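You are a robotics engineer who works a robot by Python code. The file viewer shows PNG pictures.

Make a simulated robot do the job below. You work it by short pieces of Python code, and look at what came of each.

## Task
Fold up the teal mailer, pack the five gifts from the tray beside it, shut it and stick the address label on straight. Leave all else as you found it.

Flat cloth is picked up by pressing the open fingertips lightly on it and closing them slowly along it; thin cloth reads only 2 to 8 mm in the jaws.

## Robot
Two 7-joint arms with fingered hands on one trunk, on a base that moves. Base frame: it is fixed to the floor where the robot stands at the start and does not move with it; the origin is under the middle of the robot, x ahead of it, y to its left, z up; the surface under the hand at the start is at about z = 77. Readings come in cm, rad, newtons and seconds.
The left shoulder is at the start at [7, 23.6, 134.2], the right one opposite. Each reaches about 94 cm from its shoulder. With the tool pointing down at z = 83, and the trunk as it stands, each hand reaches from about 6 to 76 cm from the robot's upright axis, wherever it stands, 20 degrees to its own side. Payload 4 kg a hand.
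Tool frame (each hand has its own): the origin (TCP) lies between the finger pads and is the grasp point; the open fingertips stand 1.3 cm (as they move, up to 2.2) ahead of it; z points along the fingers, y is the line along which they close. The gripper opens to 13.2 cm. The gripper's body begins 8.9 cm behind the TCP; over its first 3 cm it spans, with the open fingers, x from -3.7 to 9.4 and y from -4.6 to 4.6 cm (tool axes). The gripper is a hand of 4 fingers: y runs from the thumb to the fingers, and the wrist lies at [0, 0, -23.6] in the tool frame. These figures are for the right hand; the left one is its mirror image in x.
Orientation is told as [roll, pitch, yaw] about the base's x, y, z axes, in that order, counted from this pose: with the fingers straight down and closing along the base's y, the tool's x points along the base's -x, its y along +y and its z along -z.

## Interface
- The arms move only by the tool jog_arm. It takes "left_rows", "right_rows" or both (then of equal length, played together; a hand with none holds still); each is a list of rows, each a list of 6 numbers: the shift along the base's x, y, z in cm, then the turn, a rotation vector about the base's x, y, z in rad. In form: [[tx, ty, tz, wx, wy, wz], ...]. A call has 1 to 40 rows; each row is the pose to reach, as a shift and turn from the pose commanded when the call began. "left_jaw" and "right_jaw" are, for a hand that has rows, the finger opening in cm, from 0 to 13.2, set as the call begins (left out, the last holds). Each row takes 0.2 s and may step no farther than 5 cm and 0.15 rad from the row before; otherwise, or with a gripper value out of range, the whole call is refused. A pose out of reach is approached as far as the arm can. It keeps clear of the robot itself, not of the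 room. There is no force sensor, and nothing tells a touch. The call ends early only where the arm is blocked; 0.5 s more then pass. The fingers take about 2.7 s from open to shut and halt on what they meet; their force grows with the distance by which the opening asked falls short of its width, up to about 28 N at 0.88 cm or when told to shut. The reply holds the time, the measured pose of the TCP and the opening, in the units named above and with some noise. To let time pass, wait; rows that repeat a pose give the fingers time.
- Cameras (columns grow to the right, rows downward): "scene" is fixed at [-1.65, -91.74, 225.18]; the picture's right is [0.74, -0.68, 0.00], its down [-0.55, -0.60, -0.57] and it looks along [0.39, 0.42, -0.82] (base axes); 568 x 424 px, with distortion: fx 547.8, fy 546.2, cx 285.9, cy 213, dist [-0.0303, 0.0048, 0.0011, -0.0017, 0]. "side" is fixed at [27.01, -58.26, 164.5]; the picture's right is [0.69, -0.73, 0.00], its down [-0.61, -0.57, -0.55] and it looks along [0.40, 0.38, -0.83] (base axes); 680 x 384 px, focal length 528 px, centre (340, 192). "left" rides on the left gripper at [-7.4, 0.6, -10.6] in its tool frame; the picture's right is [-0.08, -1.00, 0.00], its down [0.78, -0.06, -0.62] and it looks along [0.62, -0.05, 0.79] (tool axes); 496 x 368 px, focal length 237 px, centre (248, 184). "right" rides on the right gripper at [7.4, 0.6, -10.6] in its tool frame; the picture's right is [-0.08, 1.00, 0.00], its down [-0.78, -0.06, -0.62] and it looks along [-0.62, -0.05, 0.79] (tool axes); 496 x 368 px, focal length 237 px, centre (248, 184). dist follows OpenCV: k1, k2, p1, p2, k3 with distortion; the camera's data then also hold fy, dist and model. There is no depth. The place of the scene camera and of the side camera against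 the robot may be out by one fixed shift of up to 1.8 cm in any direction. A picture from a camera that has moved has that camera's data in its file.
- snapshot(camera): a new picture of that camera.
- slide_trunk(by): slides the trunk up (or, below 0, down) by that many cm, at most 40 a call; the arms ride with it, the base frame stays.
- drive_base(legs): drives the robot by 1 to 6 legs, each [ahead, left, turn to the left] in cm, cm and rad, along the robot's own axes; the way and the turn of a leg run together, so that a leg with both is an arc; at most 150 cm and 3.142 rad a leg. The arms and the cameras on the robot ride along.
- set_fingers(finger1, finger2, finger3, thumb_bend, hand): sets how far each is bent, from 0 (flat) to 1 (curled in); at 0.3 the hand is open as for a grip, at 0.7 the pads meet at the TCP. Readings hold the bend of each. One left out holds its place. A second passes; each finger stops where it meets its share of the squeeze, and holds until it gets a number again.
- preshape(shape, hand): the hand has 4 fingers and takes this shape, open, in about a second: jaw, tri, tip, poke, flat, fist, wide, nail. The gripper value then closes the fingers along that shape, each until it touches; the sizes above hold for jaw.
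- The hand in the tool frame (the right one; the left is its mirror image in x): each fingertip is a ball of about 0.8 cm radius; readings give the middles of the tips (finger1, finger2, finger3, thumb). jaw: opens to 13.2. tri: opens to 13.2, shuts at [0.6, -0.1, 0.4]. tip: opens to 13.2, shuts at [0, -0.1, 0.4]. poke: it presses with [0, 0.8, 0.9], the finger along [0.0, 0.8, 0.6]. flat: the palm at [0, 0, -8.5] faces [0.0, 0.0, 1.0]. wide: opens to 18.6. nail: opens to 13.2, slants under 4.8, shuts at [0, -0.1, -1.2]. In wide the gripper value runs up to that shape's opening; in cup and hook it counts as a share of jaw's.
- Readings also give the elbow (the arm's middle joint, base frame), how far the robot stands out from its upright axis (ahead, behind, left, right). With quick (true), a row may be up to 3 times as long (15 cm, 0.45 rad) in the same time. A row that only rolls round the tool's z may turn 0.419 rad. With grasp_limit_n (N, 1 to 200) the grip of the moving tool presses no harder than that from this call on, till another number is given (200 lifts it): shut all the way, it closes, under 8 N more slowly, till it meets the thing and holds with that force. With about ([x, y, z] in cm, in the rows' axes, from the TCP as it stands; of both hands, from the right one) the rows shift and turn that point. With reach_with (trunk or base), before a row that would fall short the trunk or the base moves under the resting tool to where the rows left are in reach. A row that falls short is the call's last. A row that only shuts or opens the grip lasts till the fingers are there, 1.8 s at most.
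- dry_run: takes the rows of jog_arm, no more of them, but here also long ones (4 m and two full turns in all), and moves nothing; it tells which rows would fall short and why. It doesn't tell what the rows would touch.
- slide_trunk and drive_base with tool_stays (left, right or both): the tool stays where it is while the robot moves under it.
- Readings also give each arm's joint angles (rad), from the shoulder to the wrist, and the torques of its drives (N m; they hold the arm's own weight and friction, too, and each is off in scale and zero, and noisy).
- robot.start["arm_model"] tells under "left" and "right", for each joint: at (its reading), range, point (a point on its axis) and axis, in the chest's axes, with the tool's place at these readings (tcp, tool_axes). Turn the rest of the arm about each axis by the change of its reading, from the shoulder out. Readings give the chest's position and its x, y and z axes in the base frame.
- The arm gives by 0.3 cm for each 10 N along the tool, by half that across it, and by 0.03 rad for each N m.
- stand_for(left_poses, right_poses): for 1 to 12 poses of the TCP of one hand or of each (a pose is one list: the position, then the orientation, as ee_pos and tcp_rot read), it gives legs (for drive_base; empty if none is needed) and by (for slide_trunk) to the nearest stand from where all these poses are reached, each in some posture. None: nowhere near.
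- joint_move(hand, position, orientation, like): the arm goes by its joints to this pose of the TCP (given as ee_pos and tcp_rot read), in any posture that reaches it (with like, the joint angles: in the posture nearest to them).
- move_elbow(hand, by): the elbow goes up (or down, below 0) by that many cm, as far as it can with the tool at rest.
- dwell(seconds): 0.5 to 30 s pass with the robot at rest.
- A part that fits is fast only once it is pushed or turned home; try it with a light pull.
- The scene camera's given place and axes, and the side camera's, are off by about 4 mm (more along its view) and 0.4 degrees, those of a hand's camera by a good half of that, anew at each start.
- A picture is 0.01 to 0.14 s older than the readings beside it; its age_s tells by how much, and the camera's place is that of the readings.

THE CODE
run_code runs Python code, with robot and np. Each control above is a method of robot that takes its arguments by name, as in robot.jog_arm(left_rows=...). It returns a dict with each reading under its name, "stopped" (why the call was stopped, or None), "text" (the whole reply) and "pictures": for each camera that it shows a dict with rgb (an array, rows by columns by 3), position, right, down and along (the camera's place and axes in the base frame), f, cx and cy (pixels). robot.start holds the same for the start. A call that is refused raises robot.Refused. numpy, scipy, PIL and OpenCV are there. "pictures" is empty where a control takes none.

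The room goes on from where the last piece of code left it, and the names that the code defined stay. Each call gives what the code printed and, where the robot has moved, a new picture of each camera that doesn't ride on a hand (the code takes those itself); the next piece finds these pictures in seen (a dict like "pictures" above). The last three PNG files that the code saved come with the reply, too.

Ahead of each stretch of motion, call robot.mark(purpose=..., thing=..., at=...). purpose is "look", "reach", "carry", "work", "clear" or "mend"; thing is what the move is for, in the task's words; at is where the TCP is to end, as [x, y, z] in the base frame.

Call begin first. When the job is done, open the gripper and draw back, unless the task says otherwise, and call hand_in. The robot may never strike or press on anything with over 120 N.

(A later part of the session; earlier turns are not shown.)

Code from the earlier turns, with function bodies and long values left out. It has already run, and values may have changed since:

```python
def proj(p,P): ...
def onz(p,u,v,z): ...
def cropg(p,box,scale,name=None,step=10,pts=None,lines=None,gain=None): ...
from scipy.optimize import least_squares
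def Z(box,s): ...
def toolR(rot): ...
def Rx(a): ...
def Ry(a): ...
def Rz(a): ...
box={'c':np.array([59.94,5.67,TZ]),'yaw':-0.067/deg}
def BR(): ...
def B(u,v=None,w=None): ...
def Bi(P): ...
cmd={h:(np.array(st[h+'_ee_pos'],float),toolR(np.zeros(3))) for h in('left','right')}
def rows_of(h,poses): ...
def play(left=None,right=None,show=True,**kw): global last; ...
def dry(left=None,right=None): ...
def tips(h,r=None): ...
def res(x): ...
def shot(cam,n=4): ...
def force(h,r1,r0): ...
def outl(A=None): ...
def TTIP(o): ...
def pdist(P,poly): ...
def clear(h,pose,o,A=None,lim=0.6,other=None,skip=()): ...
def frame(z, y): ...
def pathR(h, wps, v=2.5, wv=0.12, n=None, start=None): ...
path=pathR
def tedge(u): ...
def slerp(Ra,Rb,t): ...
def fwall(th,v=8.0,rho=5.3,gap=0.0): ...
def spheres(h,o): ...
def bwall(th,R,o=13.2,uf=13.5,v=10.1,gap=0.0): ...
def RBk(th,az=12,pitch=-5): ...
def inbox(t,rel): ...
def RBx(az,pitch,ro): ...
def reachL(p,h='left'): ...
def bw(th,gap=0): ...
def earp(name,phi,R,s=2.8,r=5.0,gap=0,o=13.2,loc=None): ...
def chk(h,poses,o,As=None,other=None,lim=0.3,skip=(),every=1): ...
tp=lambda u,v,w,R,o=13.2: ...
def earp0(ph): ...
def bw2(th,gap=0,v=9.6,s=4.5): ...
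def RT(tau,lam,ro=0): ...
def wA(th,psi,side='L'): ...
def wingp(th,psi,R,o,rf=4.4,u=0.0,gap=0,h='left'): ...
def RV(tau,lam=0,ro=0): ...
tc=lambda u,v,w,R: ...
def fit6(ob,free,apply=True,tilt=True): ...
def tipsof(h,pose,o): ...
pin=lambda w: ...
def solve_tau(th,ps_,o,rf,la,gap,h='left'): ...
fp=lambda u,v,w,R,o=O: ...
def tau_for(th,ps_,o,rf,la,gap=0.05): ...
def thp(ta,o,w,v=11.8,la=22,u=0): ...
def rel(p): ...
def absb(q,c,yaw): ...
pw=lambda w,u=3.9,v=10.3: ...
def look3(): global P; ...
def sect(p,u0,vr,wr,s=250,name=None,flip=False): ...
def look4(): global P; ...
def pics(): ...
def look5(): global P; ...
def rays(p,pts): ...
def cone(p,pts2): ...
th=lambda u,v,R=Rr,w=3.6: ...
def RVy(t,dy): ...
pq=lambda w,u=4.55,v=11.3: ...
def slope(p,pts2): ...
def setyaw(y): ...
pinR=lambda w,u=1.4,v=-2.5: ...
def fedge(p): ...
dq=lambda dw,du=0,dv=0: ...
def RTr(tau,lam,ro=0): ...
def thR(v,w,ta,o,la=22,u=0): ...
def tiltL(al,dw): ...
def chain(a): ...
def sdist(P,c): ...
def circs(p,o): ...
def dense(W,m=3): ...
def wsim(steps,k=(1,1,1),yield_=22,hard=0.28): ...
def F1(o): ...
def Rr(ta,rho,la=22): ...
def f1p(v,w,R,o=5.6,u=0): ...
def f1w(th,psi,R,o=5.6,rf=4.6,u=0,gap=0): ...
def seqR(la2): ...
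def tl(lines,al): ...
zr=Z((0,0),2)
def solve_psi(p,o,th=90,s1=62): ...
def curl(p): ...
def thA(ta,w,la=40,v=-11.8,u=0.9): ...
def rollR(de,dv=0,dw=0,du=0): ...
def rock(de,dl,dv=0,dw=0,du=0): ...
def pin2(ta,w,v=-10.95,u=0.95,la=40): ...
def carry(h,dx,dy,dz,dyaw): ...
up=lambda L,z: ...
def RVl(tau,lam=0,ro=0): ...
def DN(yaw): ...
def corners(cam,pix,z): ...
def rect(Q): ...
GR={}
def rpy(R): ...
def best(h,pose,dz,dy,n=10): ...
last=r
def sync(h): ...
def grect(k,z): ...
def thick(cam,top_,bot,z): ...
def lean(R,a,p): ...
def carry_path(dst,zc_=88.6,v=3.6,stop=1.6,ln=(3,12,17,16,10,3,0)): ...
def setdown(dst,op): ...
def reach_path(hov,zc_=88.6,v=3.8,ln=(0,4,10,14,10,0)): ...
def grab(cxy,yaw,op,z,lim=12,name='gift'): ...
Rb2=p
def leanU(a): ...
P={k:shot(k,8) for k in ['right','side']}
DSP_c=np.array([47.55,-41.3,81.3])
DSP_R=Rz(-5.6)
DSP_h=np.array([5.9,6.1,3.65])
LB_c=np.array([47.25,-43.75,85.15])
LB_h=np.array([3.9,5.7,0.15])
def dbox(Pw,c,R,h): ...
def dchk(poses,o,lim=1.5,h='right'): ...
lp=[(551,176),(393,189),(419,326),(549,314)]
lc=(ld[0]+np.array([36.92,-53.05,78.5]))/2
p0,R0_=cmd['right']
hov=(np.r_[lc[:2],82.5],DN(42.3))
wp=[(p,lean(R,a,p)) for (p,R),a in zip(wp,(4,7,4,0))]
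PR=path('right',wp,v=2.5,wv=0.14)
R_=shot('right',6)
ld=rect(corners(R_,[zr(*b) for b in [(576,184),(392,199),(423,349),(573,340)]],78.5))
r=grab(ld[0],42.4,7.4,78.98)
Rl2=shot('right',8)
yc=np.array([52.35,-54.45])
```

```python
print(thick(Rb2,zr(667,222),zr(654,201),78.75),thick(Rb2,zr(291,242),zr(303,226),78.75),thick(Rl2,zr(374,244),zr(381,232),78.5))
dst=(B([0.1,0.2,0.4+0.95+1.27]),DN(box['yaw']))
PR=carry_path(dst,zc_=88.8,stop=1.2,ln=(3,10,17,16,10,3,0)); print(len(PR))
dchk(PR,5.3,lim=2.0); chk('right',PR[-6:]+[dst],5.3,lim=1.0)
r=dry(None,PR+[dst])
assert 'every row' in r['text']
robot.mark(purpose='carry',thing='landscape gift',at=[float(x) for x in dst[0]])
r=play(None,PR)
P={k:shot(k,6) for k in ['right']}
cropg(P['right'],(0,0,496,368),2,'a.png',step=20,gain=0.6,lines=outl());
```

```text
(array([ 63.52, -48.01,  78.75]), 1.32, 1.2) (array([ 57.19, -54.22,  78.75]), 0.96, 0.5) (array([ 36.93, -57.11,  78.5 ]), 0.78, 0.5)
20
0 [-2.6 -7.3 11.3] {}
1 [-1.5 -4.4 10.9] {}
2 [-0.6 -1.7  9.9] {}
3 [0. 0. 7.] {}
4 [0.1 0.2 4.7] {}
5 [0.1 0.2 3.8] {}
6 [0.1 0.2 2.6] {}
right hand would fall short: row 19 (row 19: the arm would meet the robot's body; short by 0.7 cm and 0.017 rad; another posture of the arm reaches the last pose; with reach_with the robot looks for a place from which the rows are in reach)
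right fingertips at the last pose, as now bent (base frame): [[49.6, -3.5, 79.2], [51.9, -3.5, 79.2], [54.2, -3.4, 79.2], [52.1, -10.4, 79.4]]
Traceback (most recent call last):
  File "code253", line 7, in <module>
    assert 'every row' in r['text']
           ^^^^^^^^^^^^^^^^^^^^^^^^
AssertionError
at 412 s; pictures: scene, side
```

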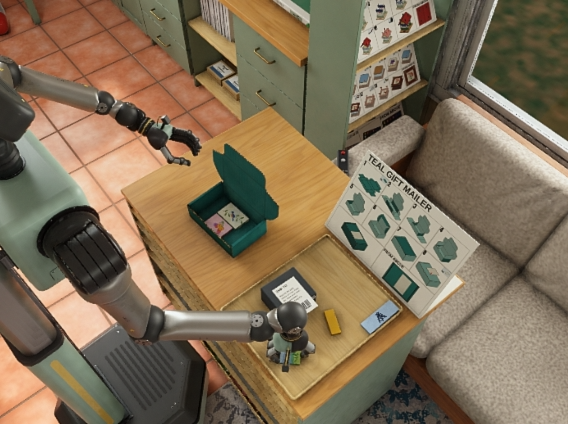

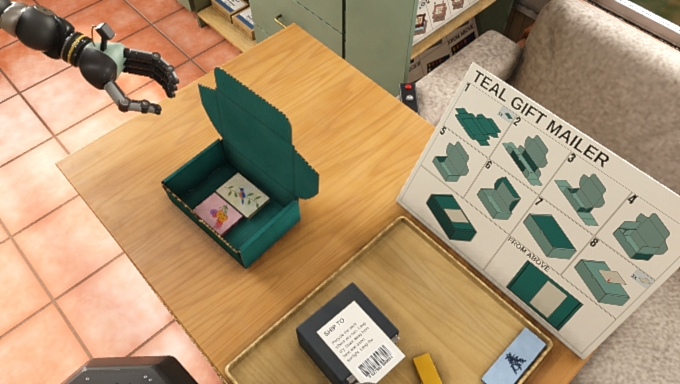

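```python
for vv,sp in [(0.2,2.8),(-0.6,3.6),(-0.6,2.8),(-1.2,3.2)]:
    dst=(B([0.1,vv,0.4+1.0+1.27]),DN(box['yaw']))
    PR=carry_path(dst,zc_=88.8,stop=1.2,v=sp,ln=(3,10,17,16,10,3,0))
    d=robot.dry_run(right_rows=rows_of('right',PR+path('right',[dst],n=3,start=PR[-1]))); print(vv,sp,len(PR),d['text'][:140])
```

```text
0.2 2.8 25 right hand would fall short: row 25 (row 25: the arm would meet the robot's body; short by 0.6 cm and 0.0 rad; another posture of the arm re
-0.6 3.6 20 every row is in reach
right fingertips at the last pose, as now bent (base frame): [[49.6, -4.3, 79.2], [51.9, -4.3, 79.2], [54.2, -4.2, 79.
-0.6 2.8 25 every row is in reach
right fingertips at the last pose, as now bent (base frame): [[49.6, -4.3, 79.2], [51.9, -4.3, 79.2], [54.2, -4.2, 79.
-1.2 3.2 22 every row is in reach
right fingertips at the last pose, as now bent (base frame): [[49.6, -4.9, 79.2], [51.9, -4.9, 79.2], [54.2, -4.8, 79.
at 412 s; pictures: scene, side
```

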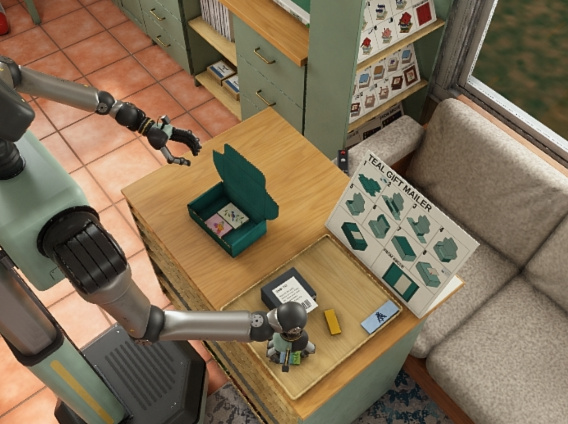

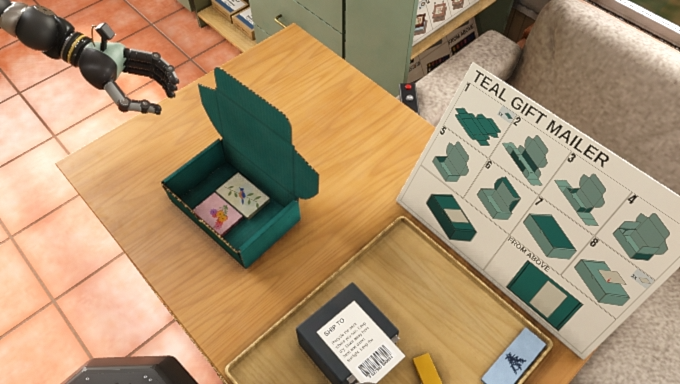

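```python
dst=(B([0.1,-0.8,0.4+1.0+1.27]),DN(box['yaw']))
PR=carry_path(dst,zc_=88.8,stop=1.0,ln=(3,10,17,16,10,3,0)); PR+=path('right',[dst],n=2,start=PR[-1])
d=robot.dry_run(right_rows=rows_of('right',PR)); assert 'every row' in d['text']
robot.mark(purpose='carry',thing='landscape gift',at=[float(x) for x in dst[0]])
r=play(None,PR)
P={k:shot(k,6) for k in ['right','left']}
cropg(P['right'],(0,0,496,368),2,'a.png',step=20,gain=0.6);cropg(P['left'],(200,0,430,230),4,'b.png',step=10,gain=0.6);
```

```text
right pos [52.11 -7.96 79.86] err [ 0.   -0.12  0.09] roterr [-0.003 -0.002 -0.   ] w 0.0 box [ 0.1  -0.92  2.76]
   q [0.274, -0.141, -0.38, 1.44, -0.066, -1.735, -1.134] tau [10.8, -6.37, 1.48, 5.03, 0.17, -0.55, -0.05]
['clock: 416.8', "right joints allow a turn about the tool's z of: [5.236, 0.0]"]
at 417 s; pictures: scene, side, a.png, b.png
```

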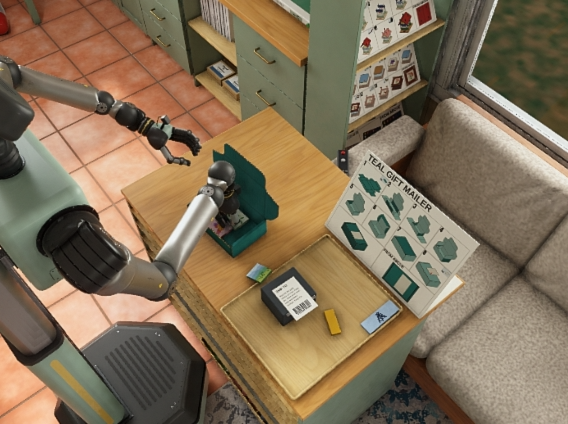

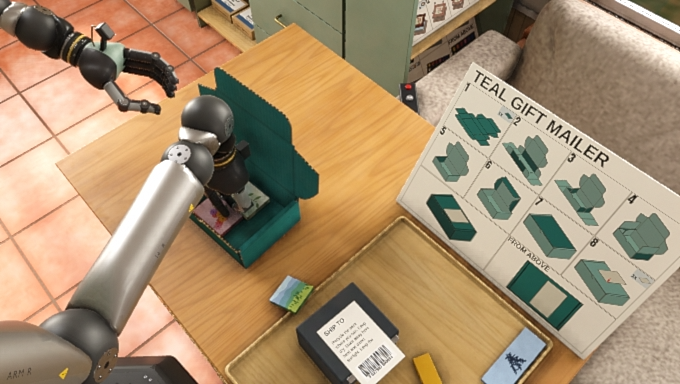

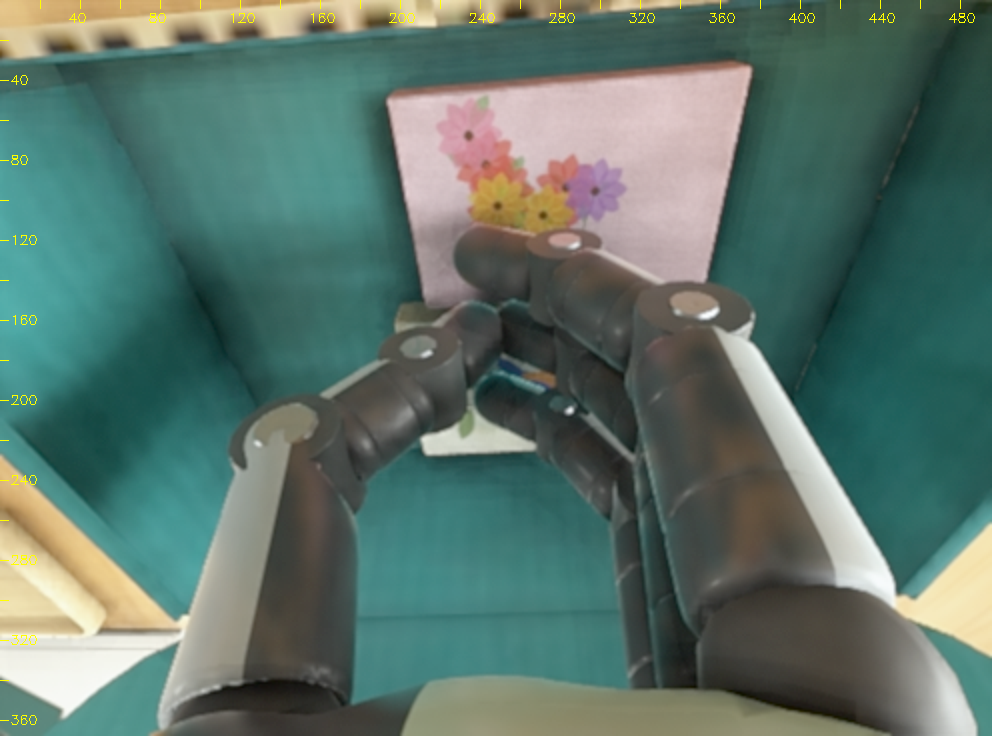

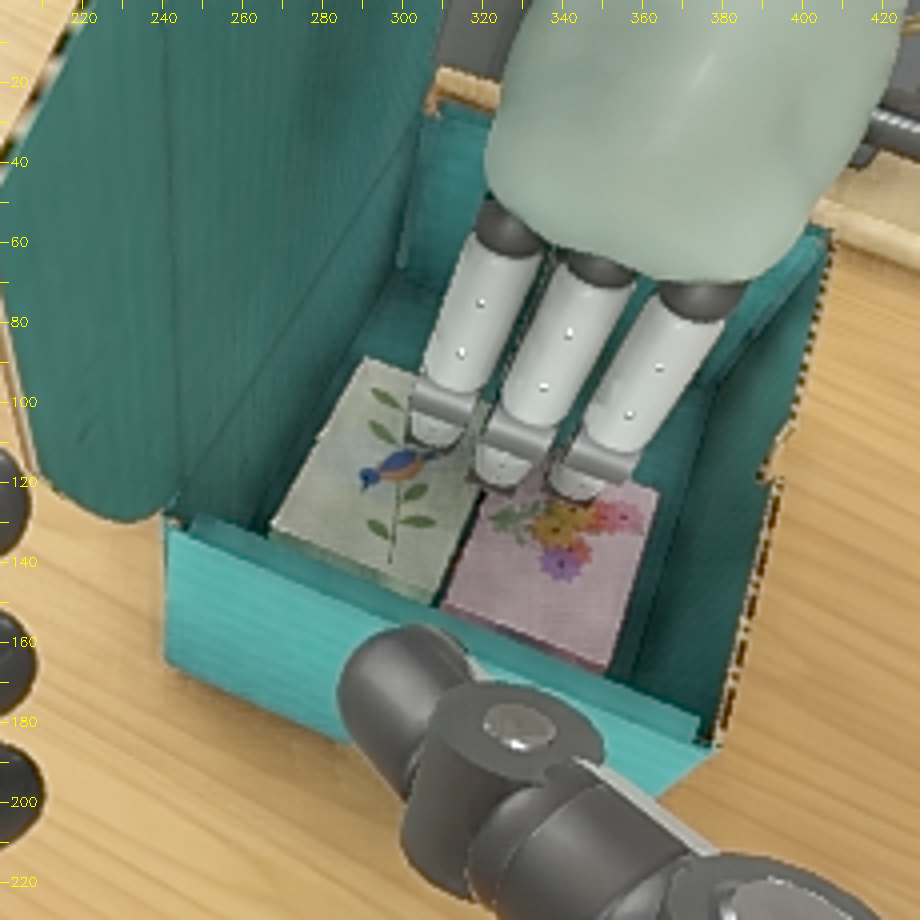

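```python
P={k:shot(k,12) for k in ['scene','side','left']}
cropg(P['side'],(255,260,335,330),13,'a.png',step=10); cropg(P['scene'],(235,252,290,297),18,'b.png',step=10); cropg(P['left'],(330,0,496,120),6,'c.png',step=10);
```

```text
at 417 s; pictures: a.png, b.png, c.png
```

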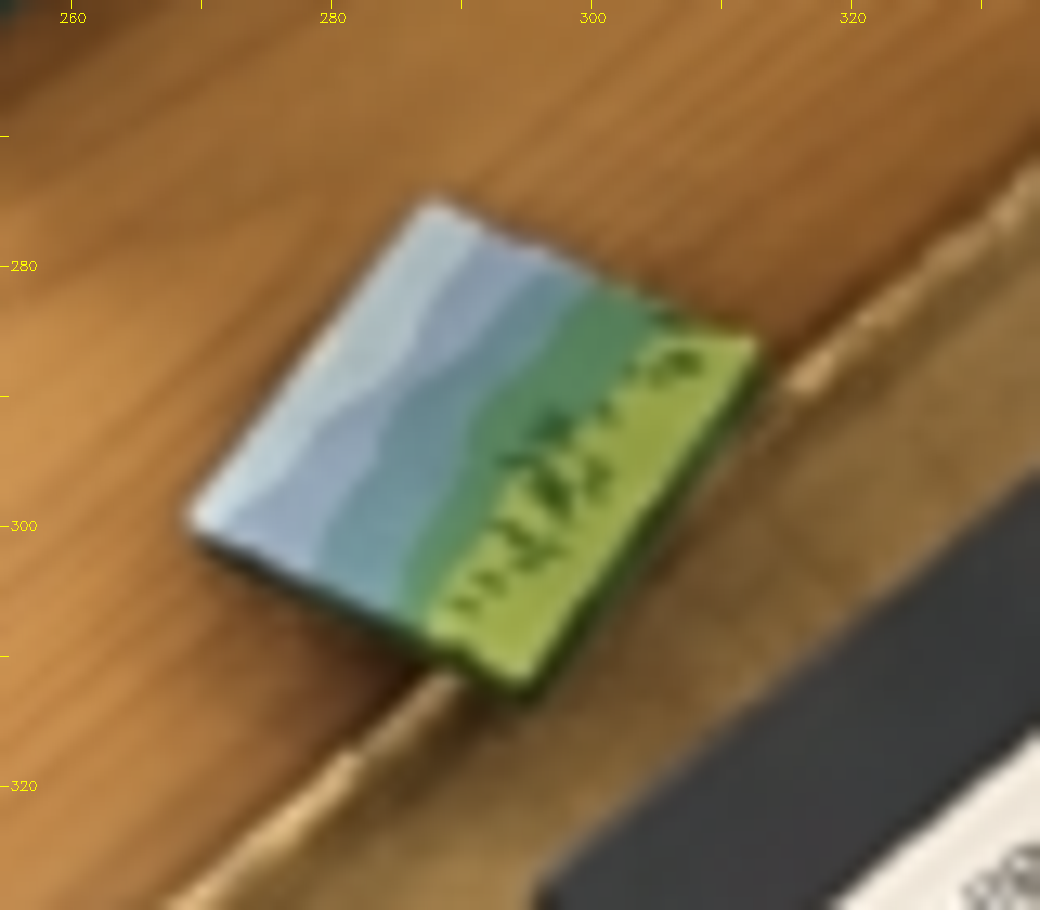

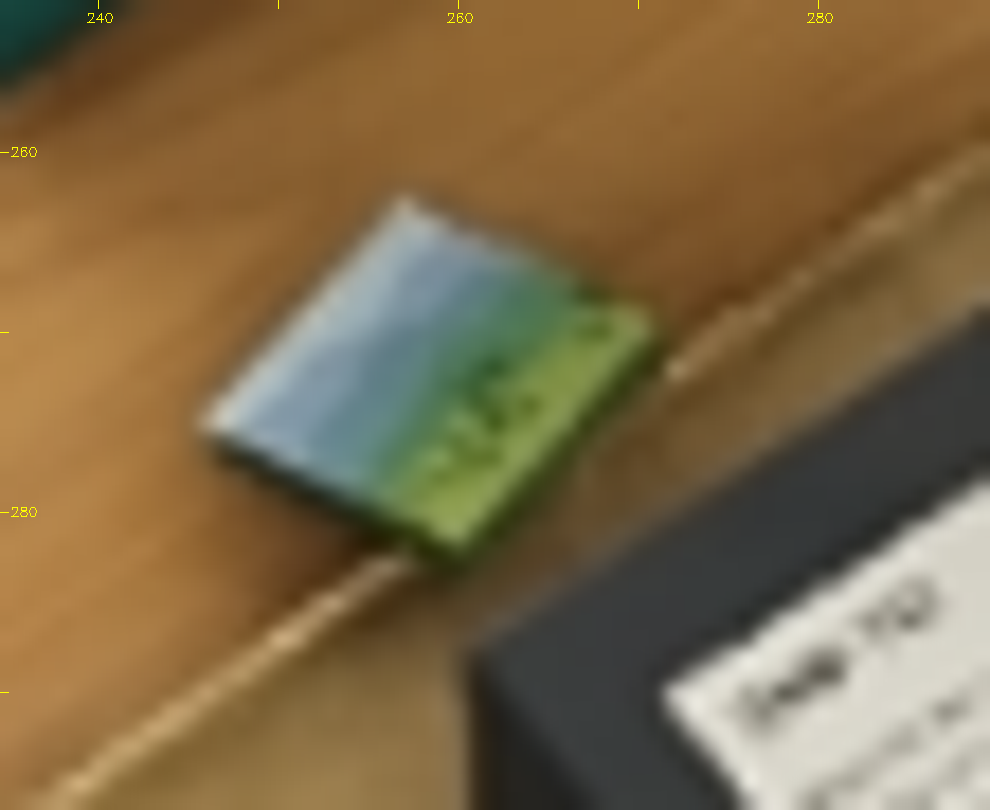

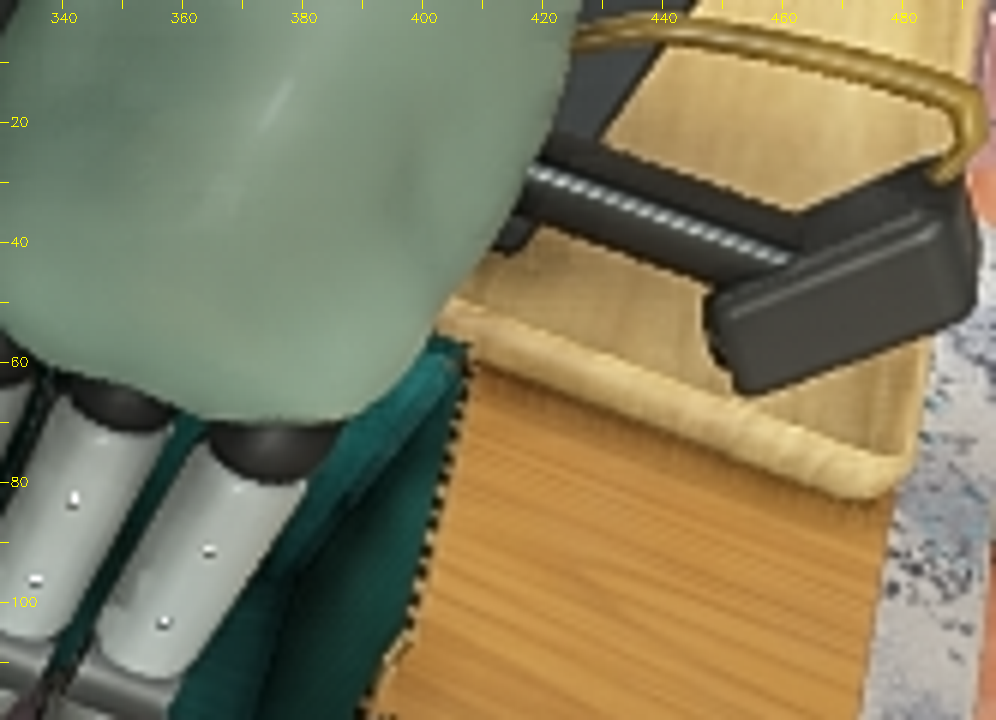

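```python
za=Z((255,260),13); zb2=Z((235,252),18)
obsS=[za(427,196),za(761,340),za(520,684),za(183,518)]; obsC=[zb2(402,195),zb2(657,319),zb2(455,546),zb2(196,423)]
L4=np.array([[2.8,2.8,0.38],[2.8,-2.8,0.38],[-2.8,-2.8,0.38],[-2.8,2.8,0.38]])
def lpose(x): return x[:3],Rz(x[3])@Rx(x[4])@Ry(x[5])
def res(x):
    c_,R=lpose(x); Q=c_+L4@R.T; Bm=c_+(L4*[1,1,-1])@R.T
    return np.r_[(proj(P['side'],Q)-obsS).ravel(),(proj(P['scene'],Q)-obsC).ravel(),(Bm[0,2]-77.15)*2]
s=least_squares(res,[44,-28,78.3,10,-15,0]); lc,LR=lpose(s.x); print(s.x.round(2),s.fun.round(1)); print((lc+L4@LR.T).round(2)); print((lc+(L4*[1,1,-1])@LR.T).round(2))
```

```text
[ 47.32 -27.97  78.43  12.43 -14.26   3.18] [-0.1 -0.1 -0.2  0.2 -0.  -0.3  0.1 -0.   0.   0.2  0.1 -0.   0.1  0.3  0.2  0.1  0.1]
[[ 49.47 -24.66  77.96]
 [ 50.64 -29.96  79.34]
 [ 45.16 -31.09  79.64]
 [ 43.99 -25.79  78.26]]
[[ 49.47 -24.85  77.22]
 [ 50.64 -30.16  78.6 ]
 [ 45.16 -31.28  78.9 ]
 [ 43.99 -25.98  77.52]]
at 417 s; pictures: none, as the robot has not moved
```

```python
hov=(np.r_[lc[:2],82.8],DN(-77.6)); p0,R0_=cmd['right']
wp=[(p0+[0,0,2.5],R0_),(B([-0.5,-1.5,8.3]),R0_),(B([-2.5,-7.5,10.3]),lean(slerp(R0_,hov[1],0.2),7,p0)),(np.array([47.6,-24.5,86.6]),lean(slerp(R0_,hov[1],0.8),5,p0)),hov]
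PR=path('right',wp,v=3.2,wv=0.14); print(len(PR)); chk('right',PR+[(np.r_[lc[:2],78.9],hov[1])],7.6,lim=1.2); dchk(PR,7.6,lim=2)
r=dry(None,PR+[(np.r_[lc[:2],78.9],hov[1])]); assert 'every row' in r['text']
robot.mark(purpose='mend',thing='landscape gift that slipped onto the table',at=[float(lc[0]),float(lc[1]),78.9])
r=play(None,PR,right_jaw=7.6)
R_=shot('right',8); ring=lambda Q:np.vstack([Q,Q[:1]])
cropg(R_,(0,0,496,368),2,'a.png',step=20,lines=[ring(lc+L4@LR.T)]); cropg(R_,(170,70,320,190),7,'b.png',step=10);
```

```text
17
0 [ 0.1 -0.8  3.3] {}
1 [ 0.1 -0.8  5. ] {}
2 [-0.3 -1.2  7.7] {}
3 [-1.  -2.5  9.1] {}
4 [-1.8 -5.1 10. ] {}
5 [-2.5 -7.5 10.3] {}
6 [-3.  -9.1 10.3] {}
7 [ -3.4 -10.6  10.2] {}
8 [ -3.7 -11.9  10.2] {}
9 [ -4.  -13.2  10.1] {}
10 [ -4.3 -14.4   9.9] {}
11 [ -4.6 -15.6   9.8] {}
12 [ -4.8 -16.9   9.6] {}
13 [ -5.  -18.2   9. ] {}
14 [ -5.1 -19.6   7.4] {}
15 [ -5.2 -20.5   6.1] {}
16 [ -5.2 -20.8   5.7] {}
17 [ -5.2 -20.8   1.8] {'f1dist/table': 0.93, 'f1tip/table': 0.45, 'f2dist/table': 0.93, 'f2tip/table': 0.45, 'f3dist/table': 0.93, 'f3tip/table': 0.45, 'thdist/table': 0.99, 'thtip/table': 0.51}
every row is in reach
right fingertips at the last pose, as now bent (base frame): [[46.7, -25.8, 78.6], [47.8, -27.9, 78.4], [47.7, -30.3, 78.6], [46.7, -28.1, 78.6]]
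right pos [ 47.28 -28.16  82.63] err [-0.04 -0.19 -0.17] roterr [0.002 0.001 0.002] w 7.51 box [ -5.28 -20.98   5.53]
   q [0.068, 0.089, -0.155, 1.817, 0.391, -1.888, -0.443] tau [11.32, -0.35, 2.15, 6.34, 0.24, -0.36, 0.03]
['clock: 421.3', "right joints allow a turn about the tool's z of: [3.665, -2.793]"]
at 421 s; pictures: scene, side, a.png, b.png
```

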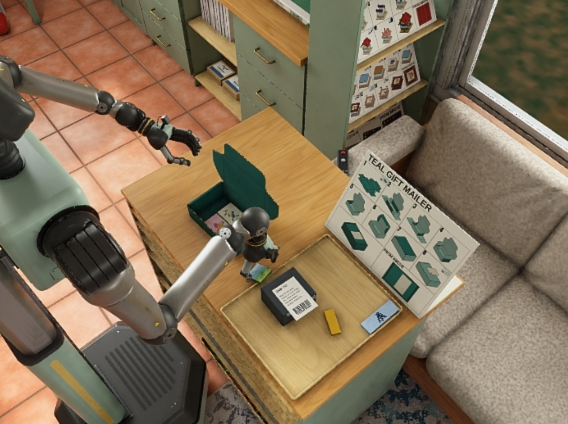

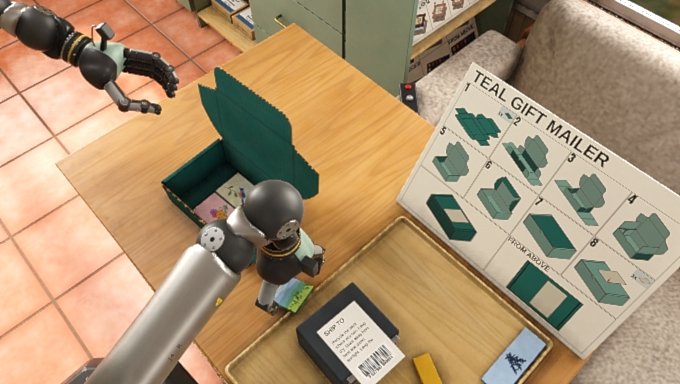

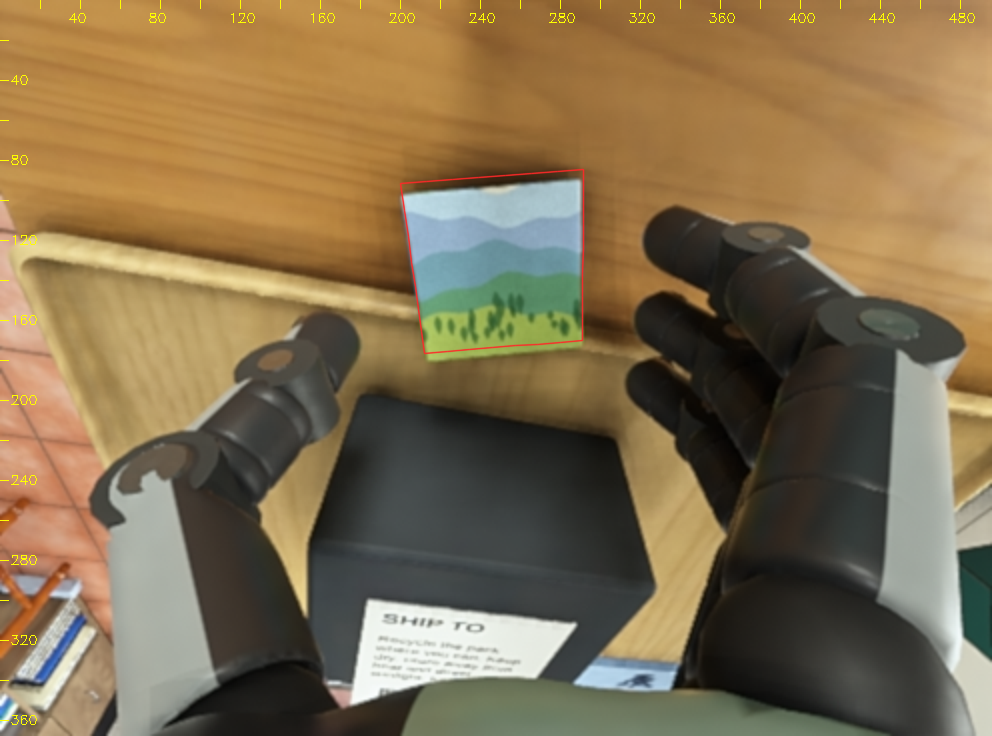

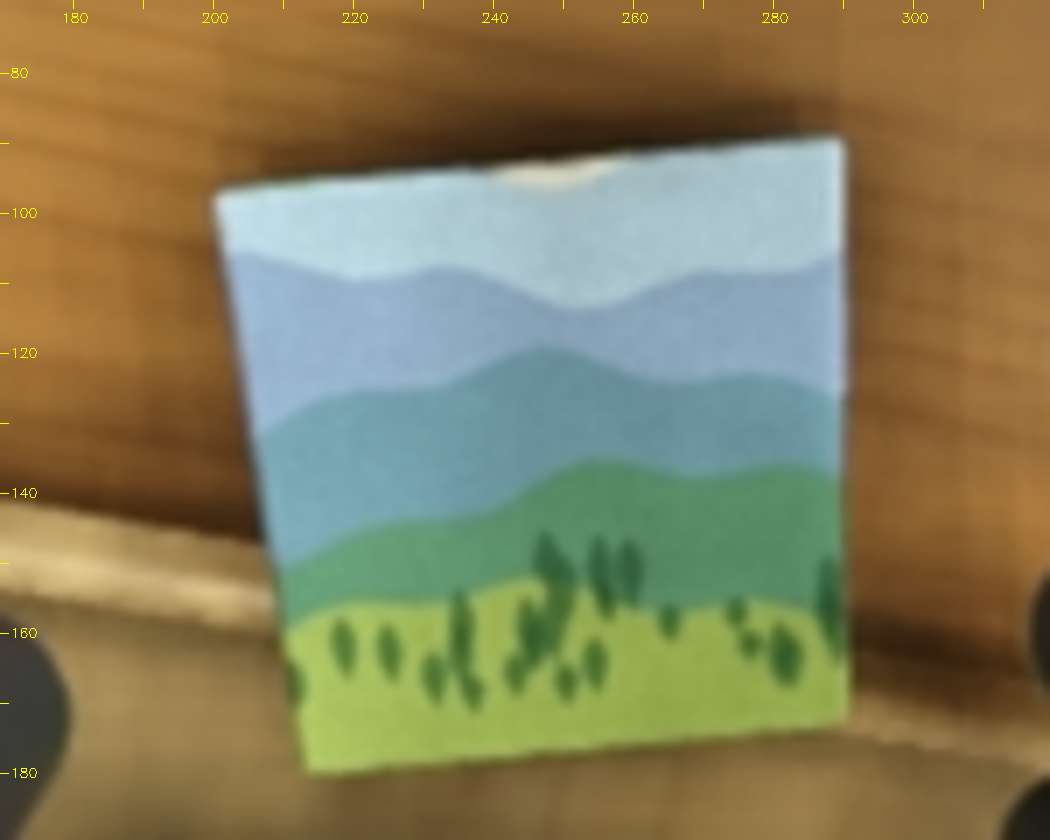

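```python
zb3=Z((170,70),7); obsR=[zb3(843,137),zb3(850,723),zb3(306,775),zb3(215,192)]
def res2(x):
    c_,R=lpose(x); Q=c_+L4@R.T; Q2=Q+x[6:9]
    return np.r_[(proj(R_,Q)-obsR).ravel(),(proj(P['side'],Q2)-obsS).ravel(),(proj(P['scene'],Q2)-obsC).ravel(),x[6:9]*2]
s2=least_squares(res2,np.r_[s.x,0,0,0]); print(s2.x.round(2),s2.fun[:8].round(1)); lc2,LR2=lpose(s2.x)
print((lc2+(L4*[1,1,-1])@LR2.T).round(2))
print('rim',onz(R_,*zb3(268,548),78.1).round(2),onz(R_,*zb3(275,590),78.45).round(2),onz(R_,*zb3(855,700),78.1).round(2))
gp=lc2+LR2@np.array([0,0.3,-0.05]); print(gp, gp+LR2[:,0]*3.6, gp-LR2[:,0]*3.67)
```

```text
[ 47.37 -28.29  78.42  13.03 -14.09   4.08  -0.09   0.26   0.14] [ 0.3 -0.1 -0.  -0.  -0.3 -0.1  0.   0.1]
[[ 49.49 -25.16  77.18]
 [ 50.71 -30.45  78.54]
 [ 45.25 -31.61  78.93]
 [ 44.02 -26.32  77.57]]
rim [ 44.62 -29.76  78.1 ] [ 44.75 -30.03  78.45] [ 51.08 -30.74  78.1 ]
[ 47.307 -28.019  78.302] [ 50.819 -27.27   78.053] [ 43.726 -28.783  78.555]
at 421 s; pictures: none, as the robot has not moved
```

```python
gp=lc2+LR2@np.array([0,0.45,0]); err=np.array(last['right_ee_pos'])-cmd['right'][0]; r0=last
g=(np.r_[gp[:2],78.72]-err,DN(-77)@Rx(2))
r=play(None,path('right',[g],n=4),right_jaw=6.9,grasp_limit_n=10); print(tips('right').round(2).tolist(),force('right',r,r0).round(1),r['right_bend'])
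R_=shot('right',6); cropg(R_,(120,70,380,240),4,'a.png',step=10)
```

```text
right pos [ 47.24 -27.74  78.78] err [-0.07 -0.06 -0.11] roterr [ 0.001 -0.004  0.006] w 6.81 box [ -5.3  -20.56   1.68]
   q [0.072, 0.059, -0.152, 1.703, 0.374, -1.806, -0.456] tau [10.71, -0.72, 2.13, 6.8, 0.28, -0.41, 0.01]
['clock: 422.5', "right joints allow a turn about the tool's z of: [4.014, -3.142]"]
[[50.76, -24.57, 78.15], [51.32, -26.77, 78.09], [51.99, -28.98, 78.18], [42.97, -28.71, 78.54]] [ 0.4 -0.4 -0.1] [0.49, 0.49, 0.49, 0.5]
at 422 s; pictures: scene, side, a.png
```

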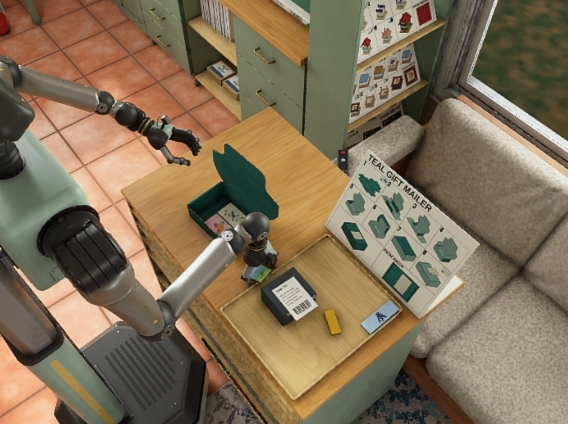

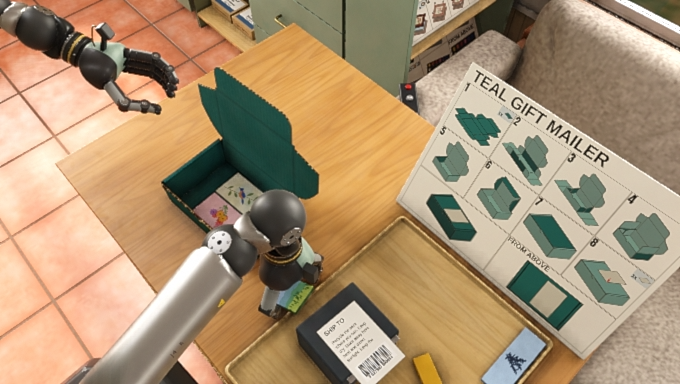

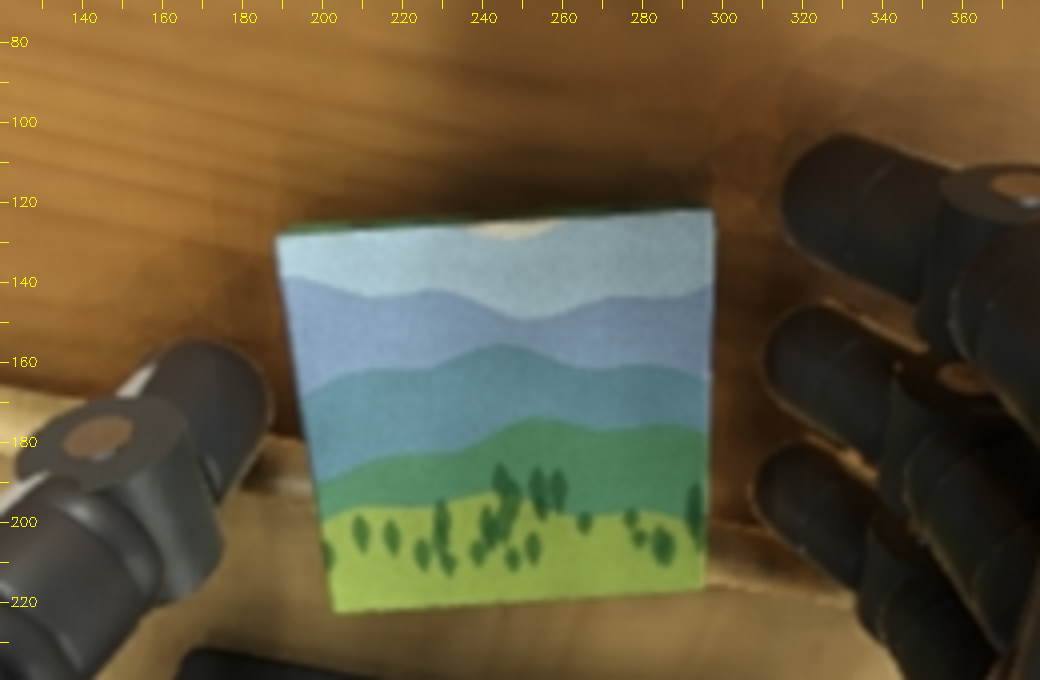

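```python
zb4=Z((120,70),4)
def pnp(cam,obs,L,x0):
    f=lambda x:(proj(cam,lpose(x)[0]+L@lpose(x)[1].T)-obs).ravel()
    s_=least_squares(f,x0); print(s_.x.round(2),s_.fun.round(1)); return lpose(s_.x)
lc3,LR3=pnp(R_,[zb4(713,210),zb4(705,588),zb4(334,613),zb4(275,236)],L4,s2.x[:6])
print(((tips('right')-lc3)@LR3).round(2))
r=robot.set_fingers(hand='right',finger2=0.62,thumb_bend=0.62); last=r; print(r['right_bend'],r['right_width'],((tips('right')-lc3)@LR3).round(2))
R_=shot('right',6); cropg(R_,(120,70,380,240),4,'a.png',step=10);
```

```text
[ 47.26 -28.37  78.29  12.98 -15.18   4.32] [ 0.1 -0.3 -0.1  0.1 -0.1 -0.1  0.1  0.3]
[[ 4.2   2.85  0.95]
 [ 4.3   0.67  0.3 ]
 [ 4.5  -1.57 -0.2 ]
 [-4.27  0.54  0.08]]
[0.49, 0.51, 0.49, 0.58] 6.2 [[ 4.31  2.86  1.02]
 [ 4.04  0.65  0.4 ]
 [ 4.61 -1.55 -0.14]
 [-2.91  0.51  0.08]]
at 424 s; pictures: scene, side, a.png
```

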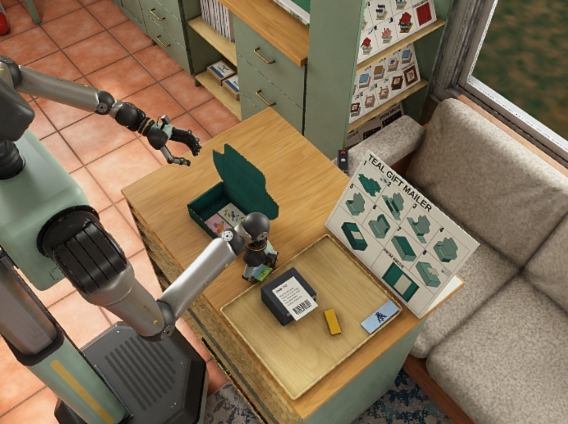

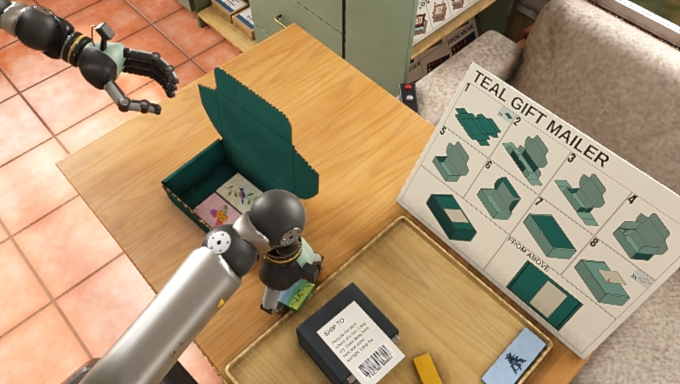

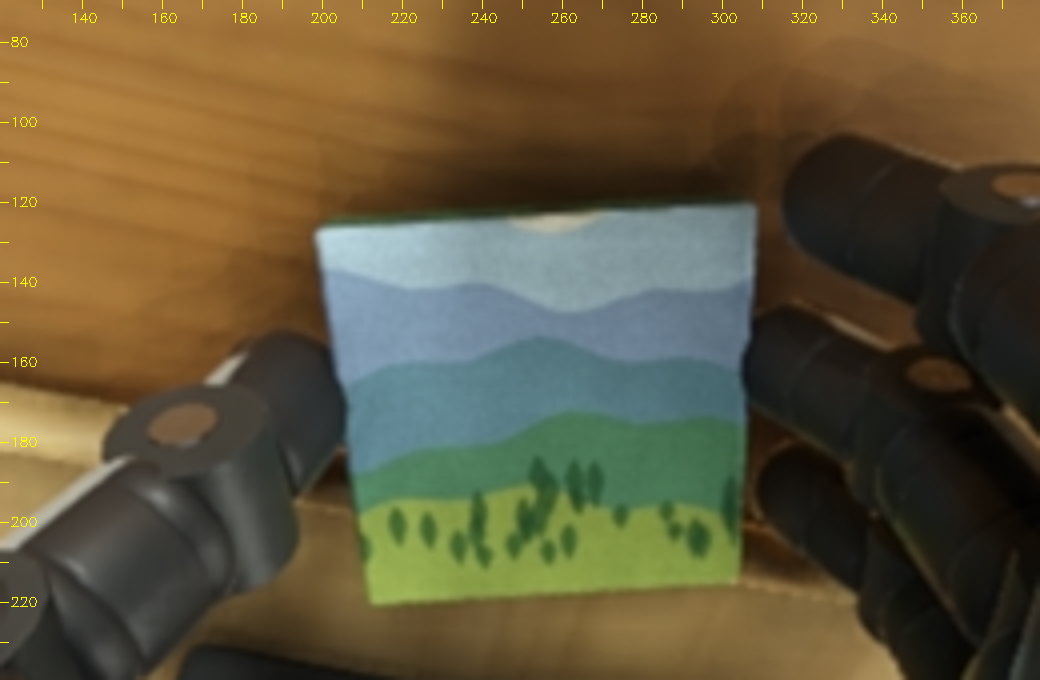

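```python
r=robot.set_fingers(hand='right',finger3=0.62); last=r; print(r['right_bend'],r['right_width'],((tips('right')-lc3)@LR3).round(2))
R_=shot('right',4); 
p0,R0_=cmd['right']
# gift pose in the tool
pt,Rt=np.array(last['right_ee_pos']),toolR(last['right_tcp_rot'])
gc=lc3+LR3[:,0]*0.55; Gt=(Rt.T@(gc-pt),Rt.T@LR3); print(Gt[0].round(2))
# place: gift nearly flat, turned by +78 degrees
Rg=BR()@Rz(90)@Rx(-6); Rd=Rg@Gt[1].T; print((BR().T@Rd).round(2))
dst=(B([0.1,-0.9,0.4+1.0+0.38+0.45])-Rd@Gt[0],Rd); print(Bi(dst[0]),Bi(dst[0]+np.array(last['right_fingertips'])@Rd.T).round(2))
wp=[(p0+[0,0.1,2.5],R0_),(p0+[0,1.2,7.2],lean(slerp(R0_,Rd,0.1),3,p0)),(B([-3,-12,10.3]),lean(slerp(R0_,Rd,0.55),7,p0)),(B([-0.6,-3.5,9.3]),lean(slerp(R0_,Rd,0.97),4,p0)),(dst[0]+[0,0,3.5],Rd),(dst[0]+[0,0,1.0],Rd)]
PR=path('right',wp,v=3.0,wv=0.135); print(len(PR)); chk('right',PR[-7:]+[dst],6.4,lim=1.2)
r=dry(None,PR+[dst])
```

```text
[0.49, 0.52, 0.52, 0.58] 6.25 [[ 4.33  2.87  1.02]
 [ 4.06  0.66  0.39]
 [ 4.07 -1.62 -0.21]
 [-2.88  0.52  0.07]]
[-0.66  0.3   0.57]
[[-0.99 -0.02 -0.16]
 [-0.03  1.    0.04]
 [ 0.16  0.04 -0.99]]
[-0.454 -1.239  2.885] [[-2.86  2.88  2.94]
 [-0.59  2.61  2.55]
 [ 1.73  2.62  2.19]
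 [-0.42 -4.33  2.25]]
18
0 [-1.6 -7.7 10.1] {}
1 [-1.1 -6.   9.8] {}
2 [-0.7 -4.3  9.5] {}
3 [-0.5 -2.5  8.6] {}
4 [-0.5 -1.2  6.2] {}
5 [-0.5 -1.2  4.5] {'wrist/tuck': 0.96}
6 [-0.5 -1.2  3.9] {'wrist/tuck': 0.78}
7 [-0.5 -1.2  2.9] {'f3tip/floor': 1.15, 'thtip/floor': 1.2, 'wrist/tuck': 0.63}
right hand would fall short: row 16 (row 16: the arm would meet the robot's body; short by 0.9 cm and 0.017 rad; another posture of the arm reaches the last pose; with reach_with the robot looks for a place from which the rows are in reach)
right fingertips at the last pose, as now bent (base frame): [[48.9, -4.1, 80.0], [51.2, -4.5, 79.5], [53.5, -4.4, 79.3], [51.6, -11.4, 79.3]]
at 425 s; pictures: scene, side
```

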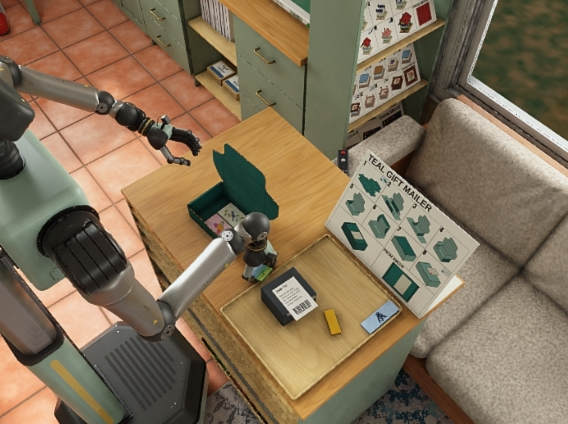

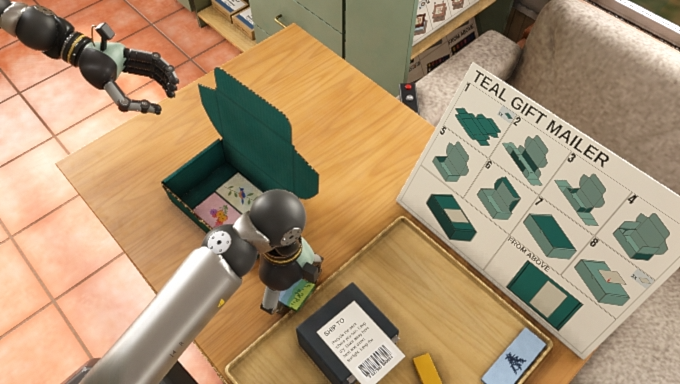

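```python
L8=np.vstack([L4,L4*[1,1,-1]])
for lb,vv in [(4,-1.4),(2,-1.4),(0,-1.2),(0,-1.8)]:
    Rd=leanU(-lb)@DN(box['yaw']); C8=(Gt[0]+L8@Gt[1].T)@Rd.T
    dst=(B([0.1,vv,1.32])-np.r_[(Rd@Gt[0])[:2],C8[:,2].min()],Rd)
    wp=[(p0+[0,0.1,2.5],R0_),(p0+[0,1.2,7.2],lean(slerp(R0_,Rd,0.1),3,p0)),(B([-3,-12,10.3]),lean(slerp(R0_,Rd,0.55),7,p0)),(B([-0.6,-3.9,9.3]),lean(slerp(R0_,Rd,0.97),4,p0)),(dst[0]+[0,0,3.5],Rd),dst]
    PR=path('right',wp,v=3.0,wv=0.135); d=robot.dry_run(right_rows=rows_of('right',PR)); print(lb,vv,Bi(dst[0]).round(2),d['text'][:90])
    if 'every row' in d['text']: break
assert 'every row' in d['text']
robot.mark(purpose='carry',thing='landscape gift',at=[float(x) for x in dst[0]])
r=play(None,PR[:3],show=False); print(r['right_width'],r['right_fingertips']); assert r['right_width']>5.5
r=play(None,PR[3:]); print(r['right_fingertips'])
P={k:shot(k,6) for k in ['right','left']}
cropg(P['right'],(0,0,496,368),2,'a.png',step=20,gain=0.6);cropg(P['left'],(200,0,430,230),4,'b.png',step=10,gain=0.6);
```

```text
4 -1.4 [-0.52 -1.7   2.97] every row is in reach
right fingertips at the last pose, as now bent (base frame): [[49.0,
6.25 [[2.27, 4.17, 0.5], [-0.02, 3.83, 0.51], [-2.37, 3.78, 0.49], [-0.05, -3.12, 0.5]]
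right pos [51.58 -8.8  80.17] err [ 0.07 -0.04  0.1 ] roterr [0.003 0.004 0.004] w 6.25 box [-0.45 -1.74  3.07]
   q [0.3, -0.147, -0.394, 1.41, 0.147, -1.801, -1.33] tau [13.38, -7.24, 1.54, 6.43, 0.18, -0.31, -0.02]
['clock: 429.2', "right joints allow a turn about the tool's z of: [5.236, 0.0]"]
[[2.27, 4.17, 0.5], [-0.02, 3.83, 0.51], [-2.37, 3.78, 0.49], [-0.05, -3.12, 0.5]]
at 429 s; pictures: scene, side, a.png, b.png
```

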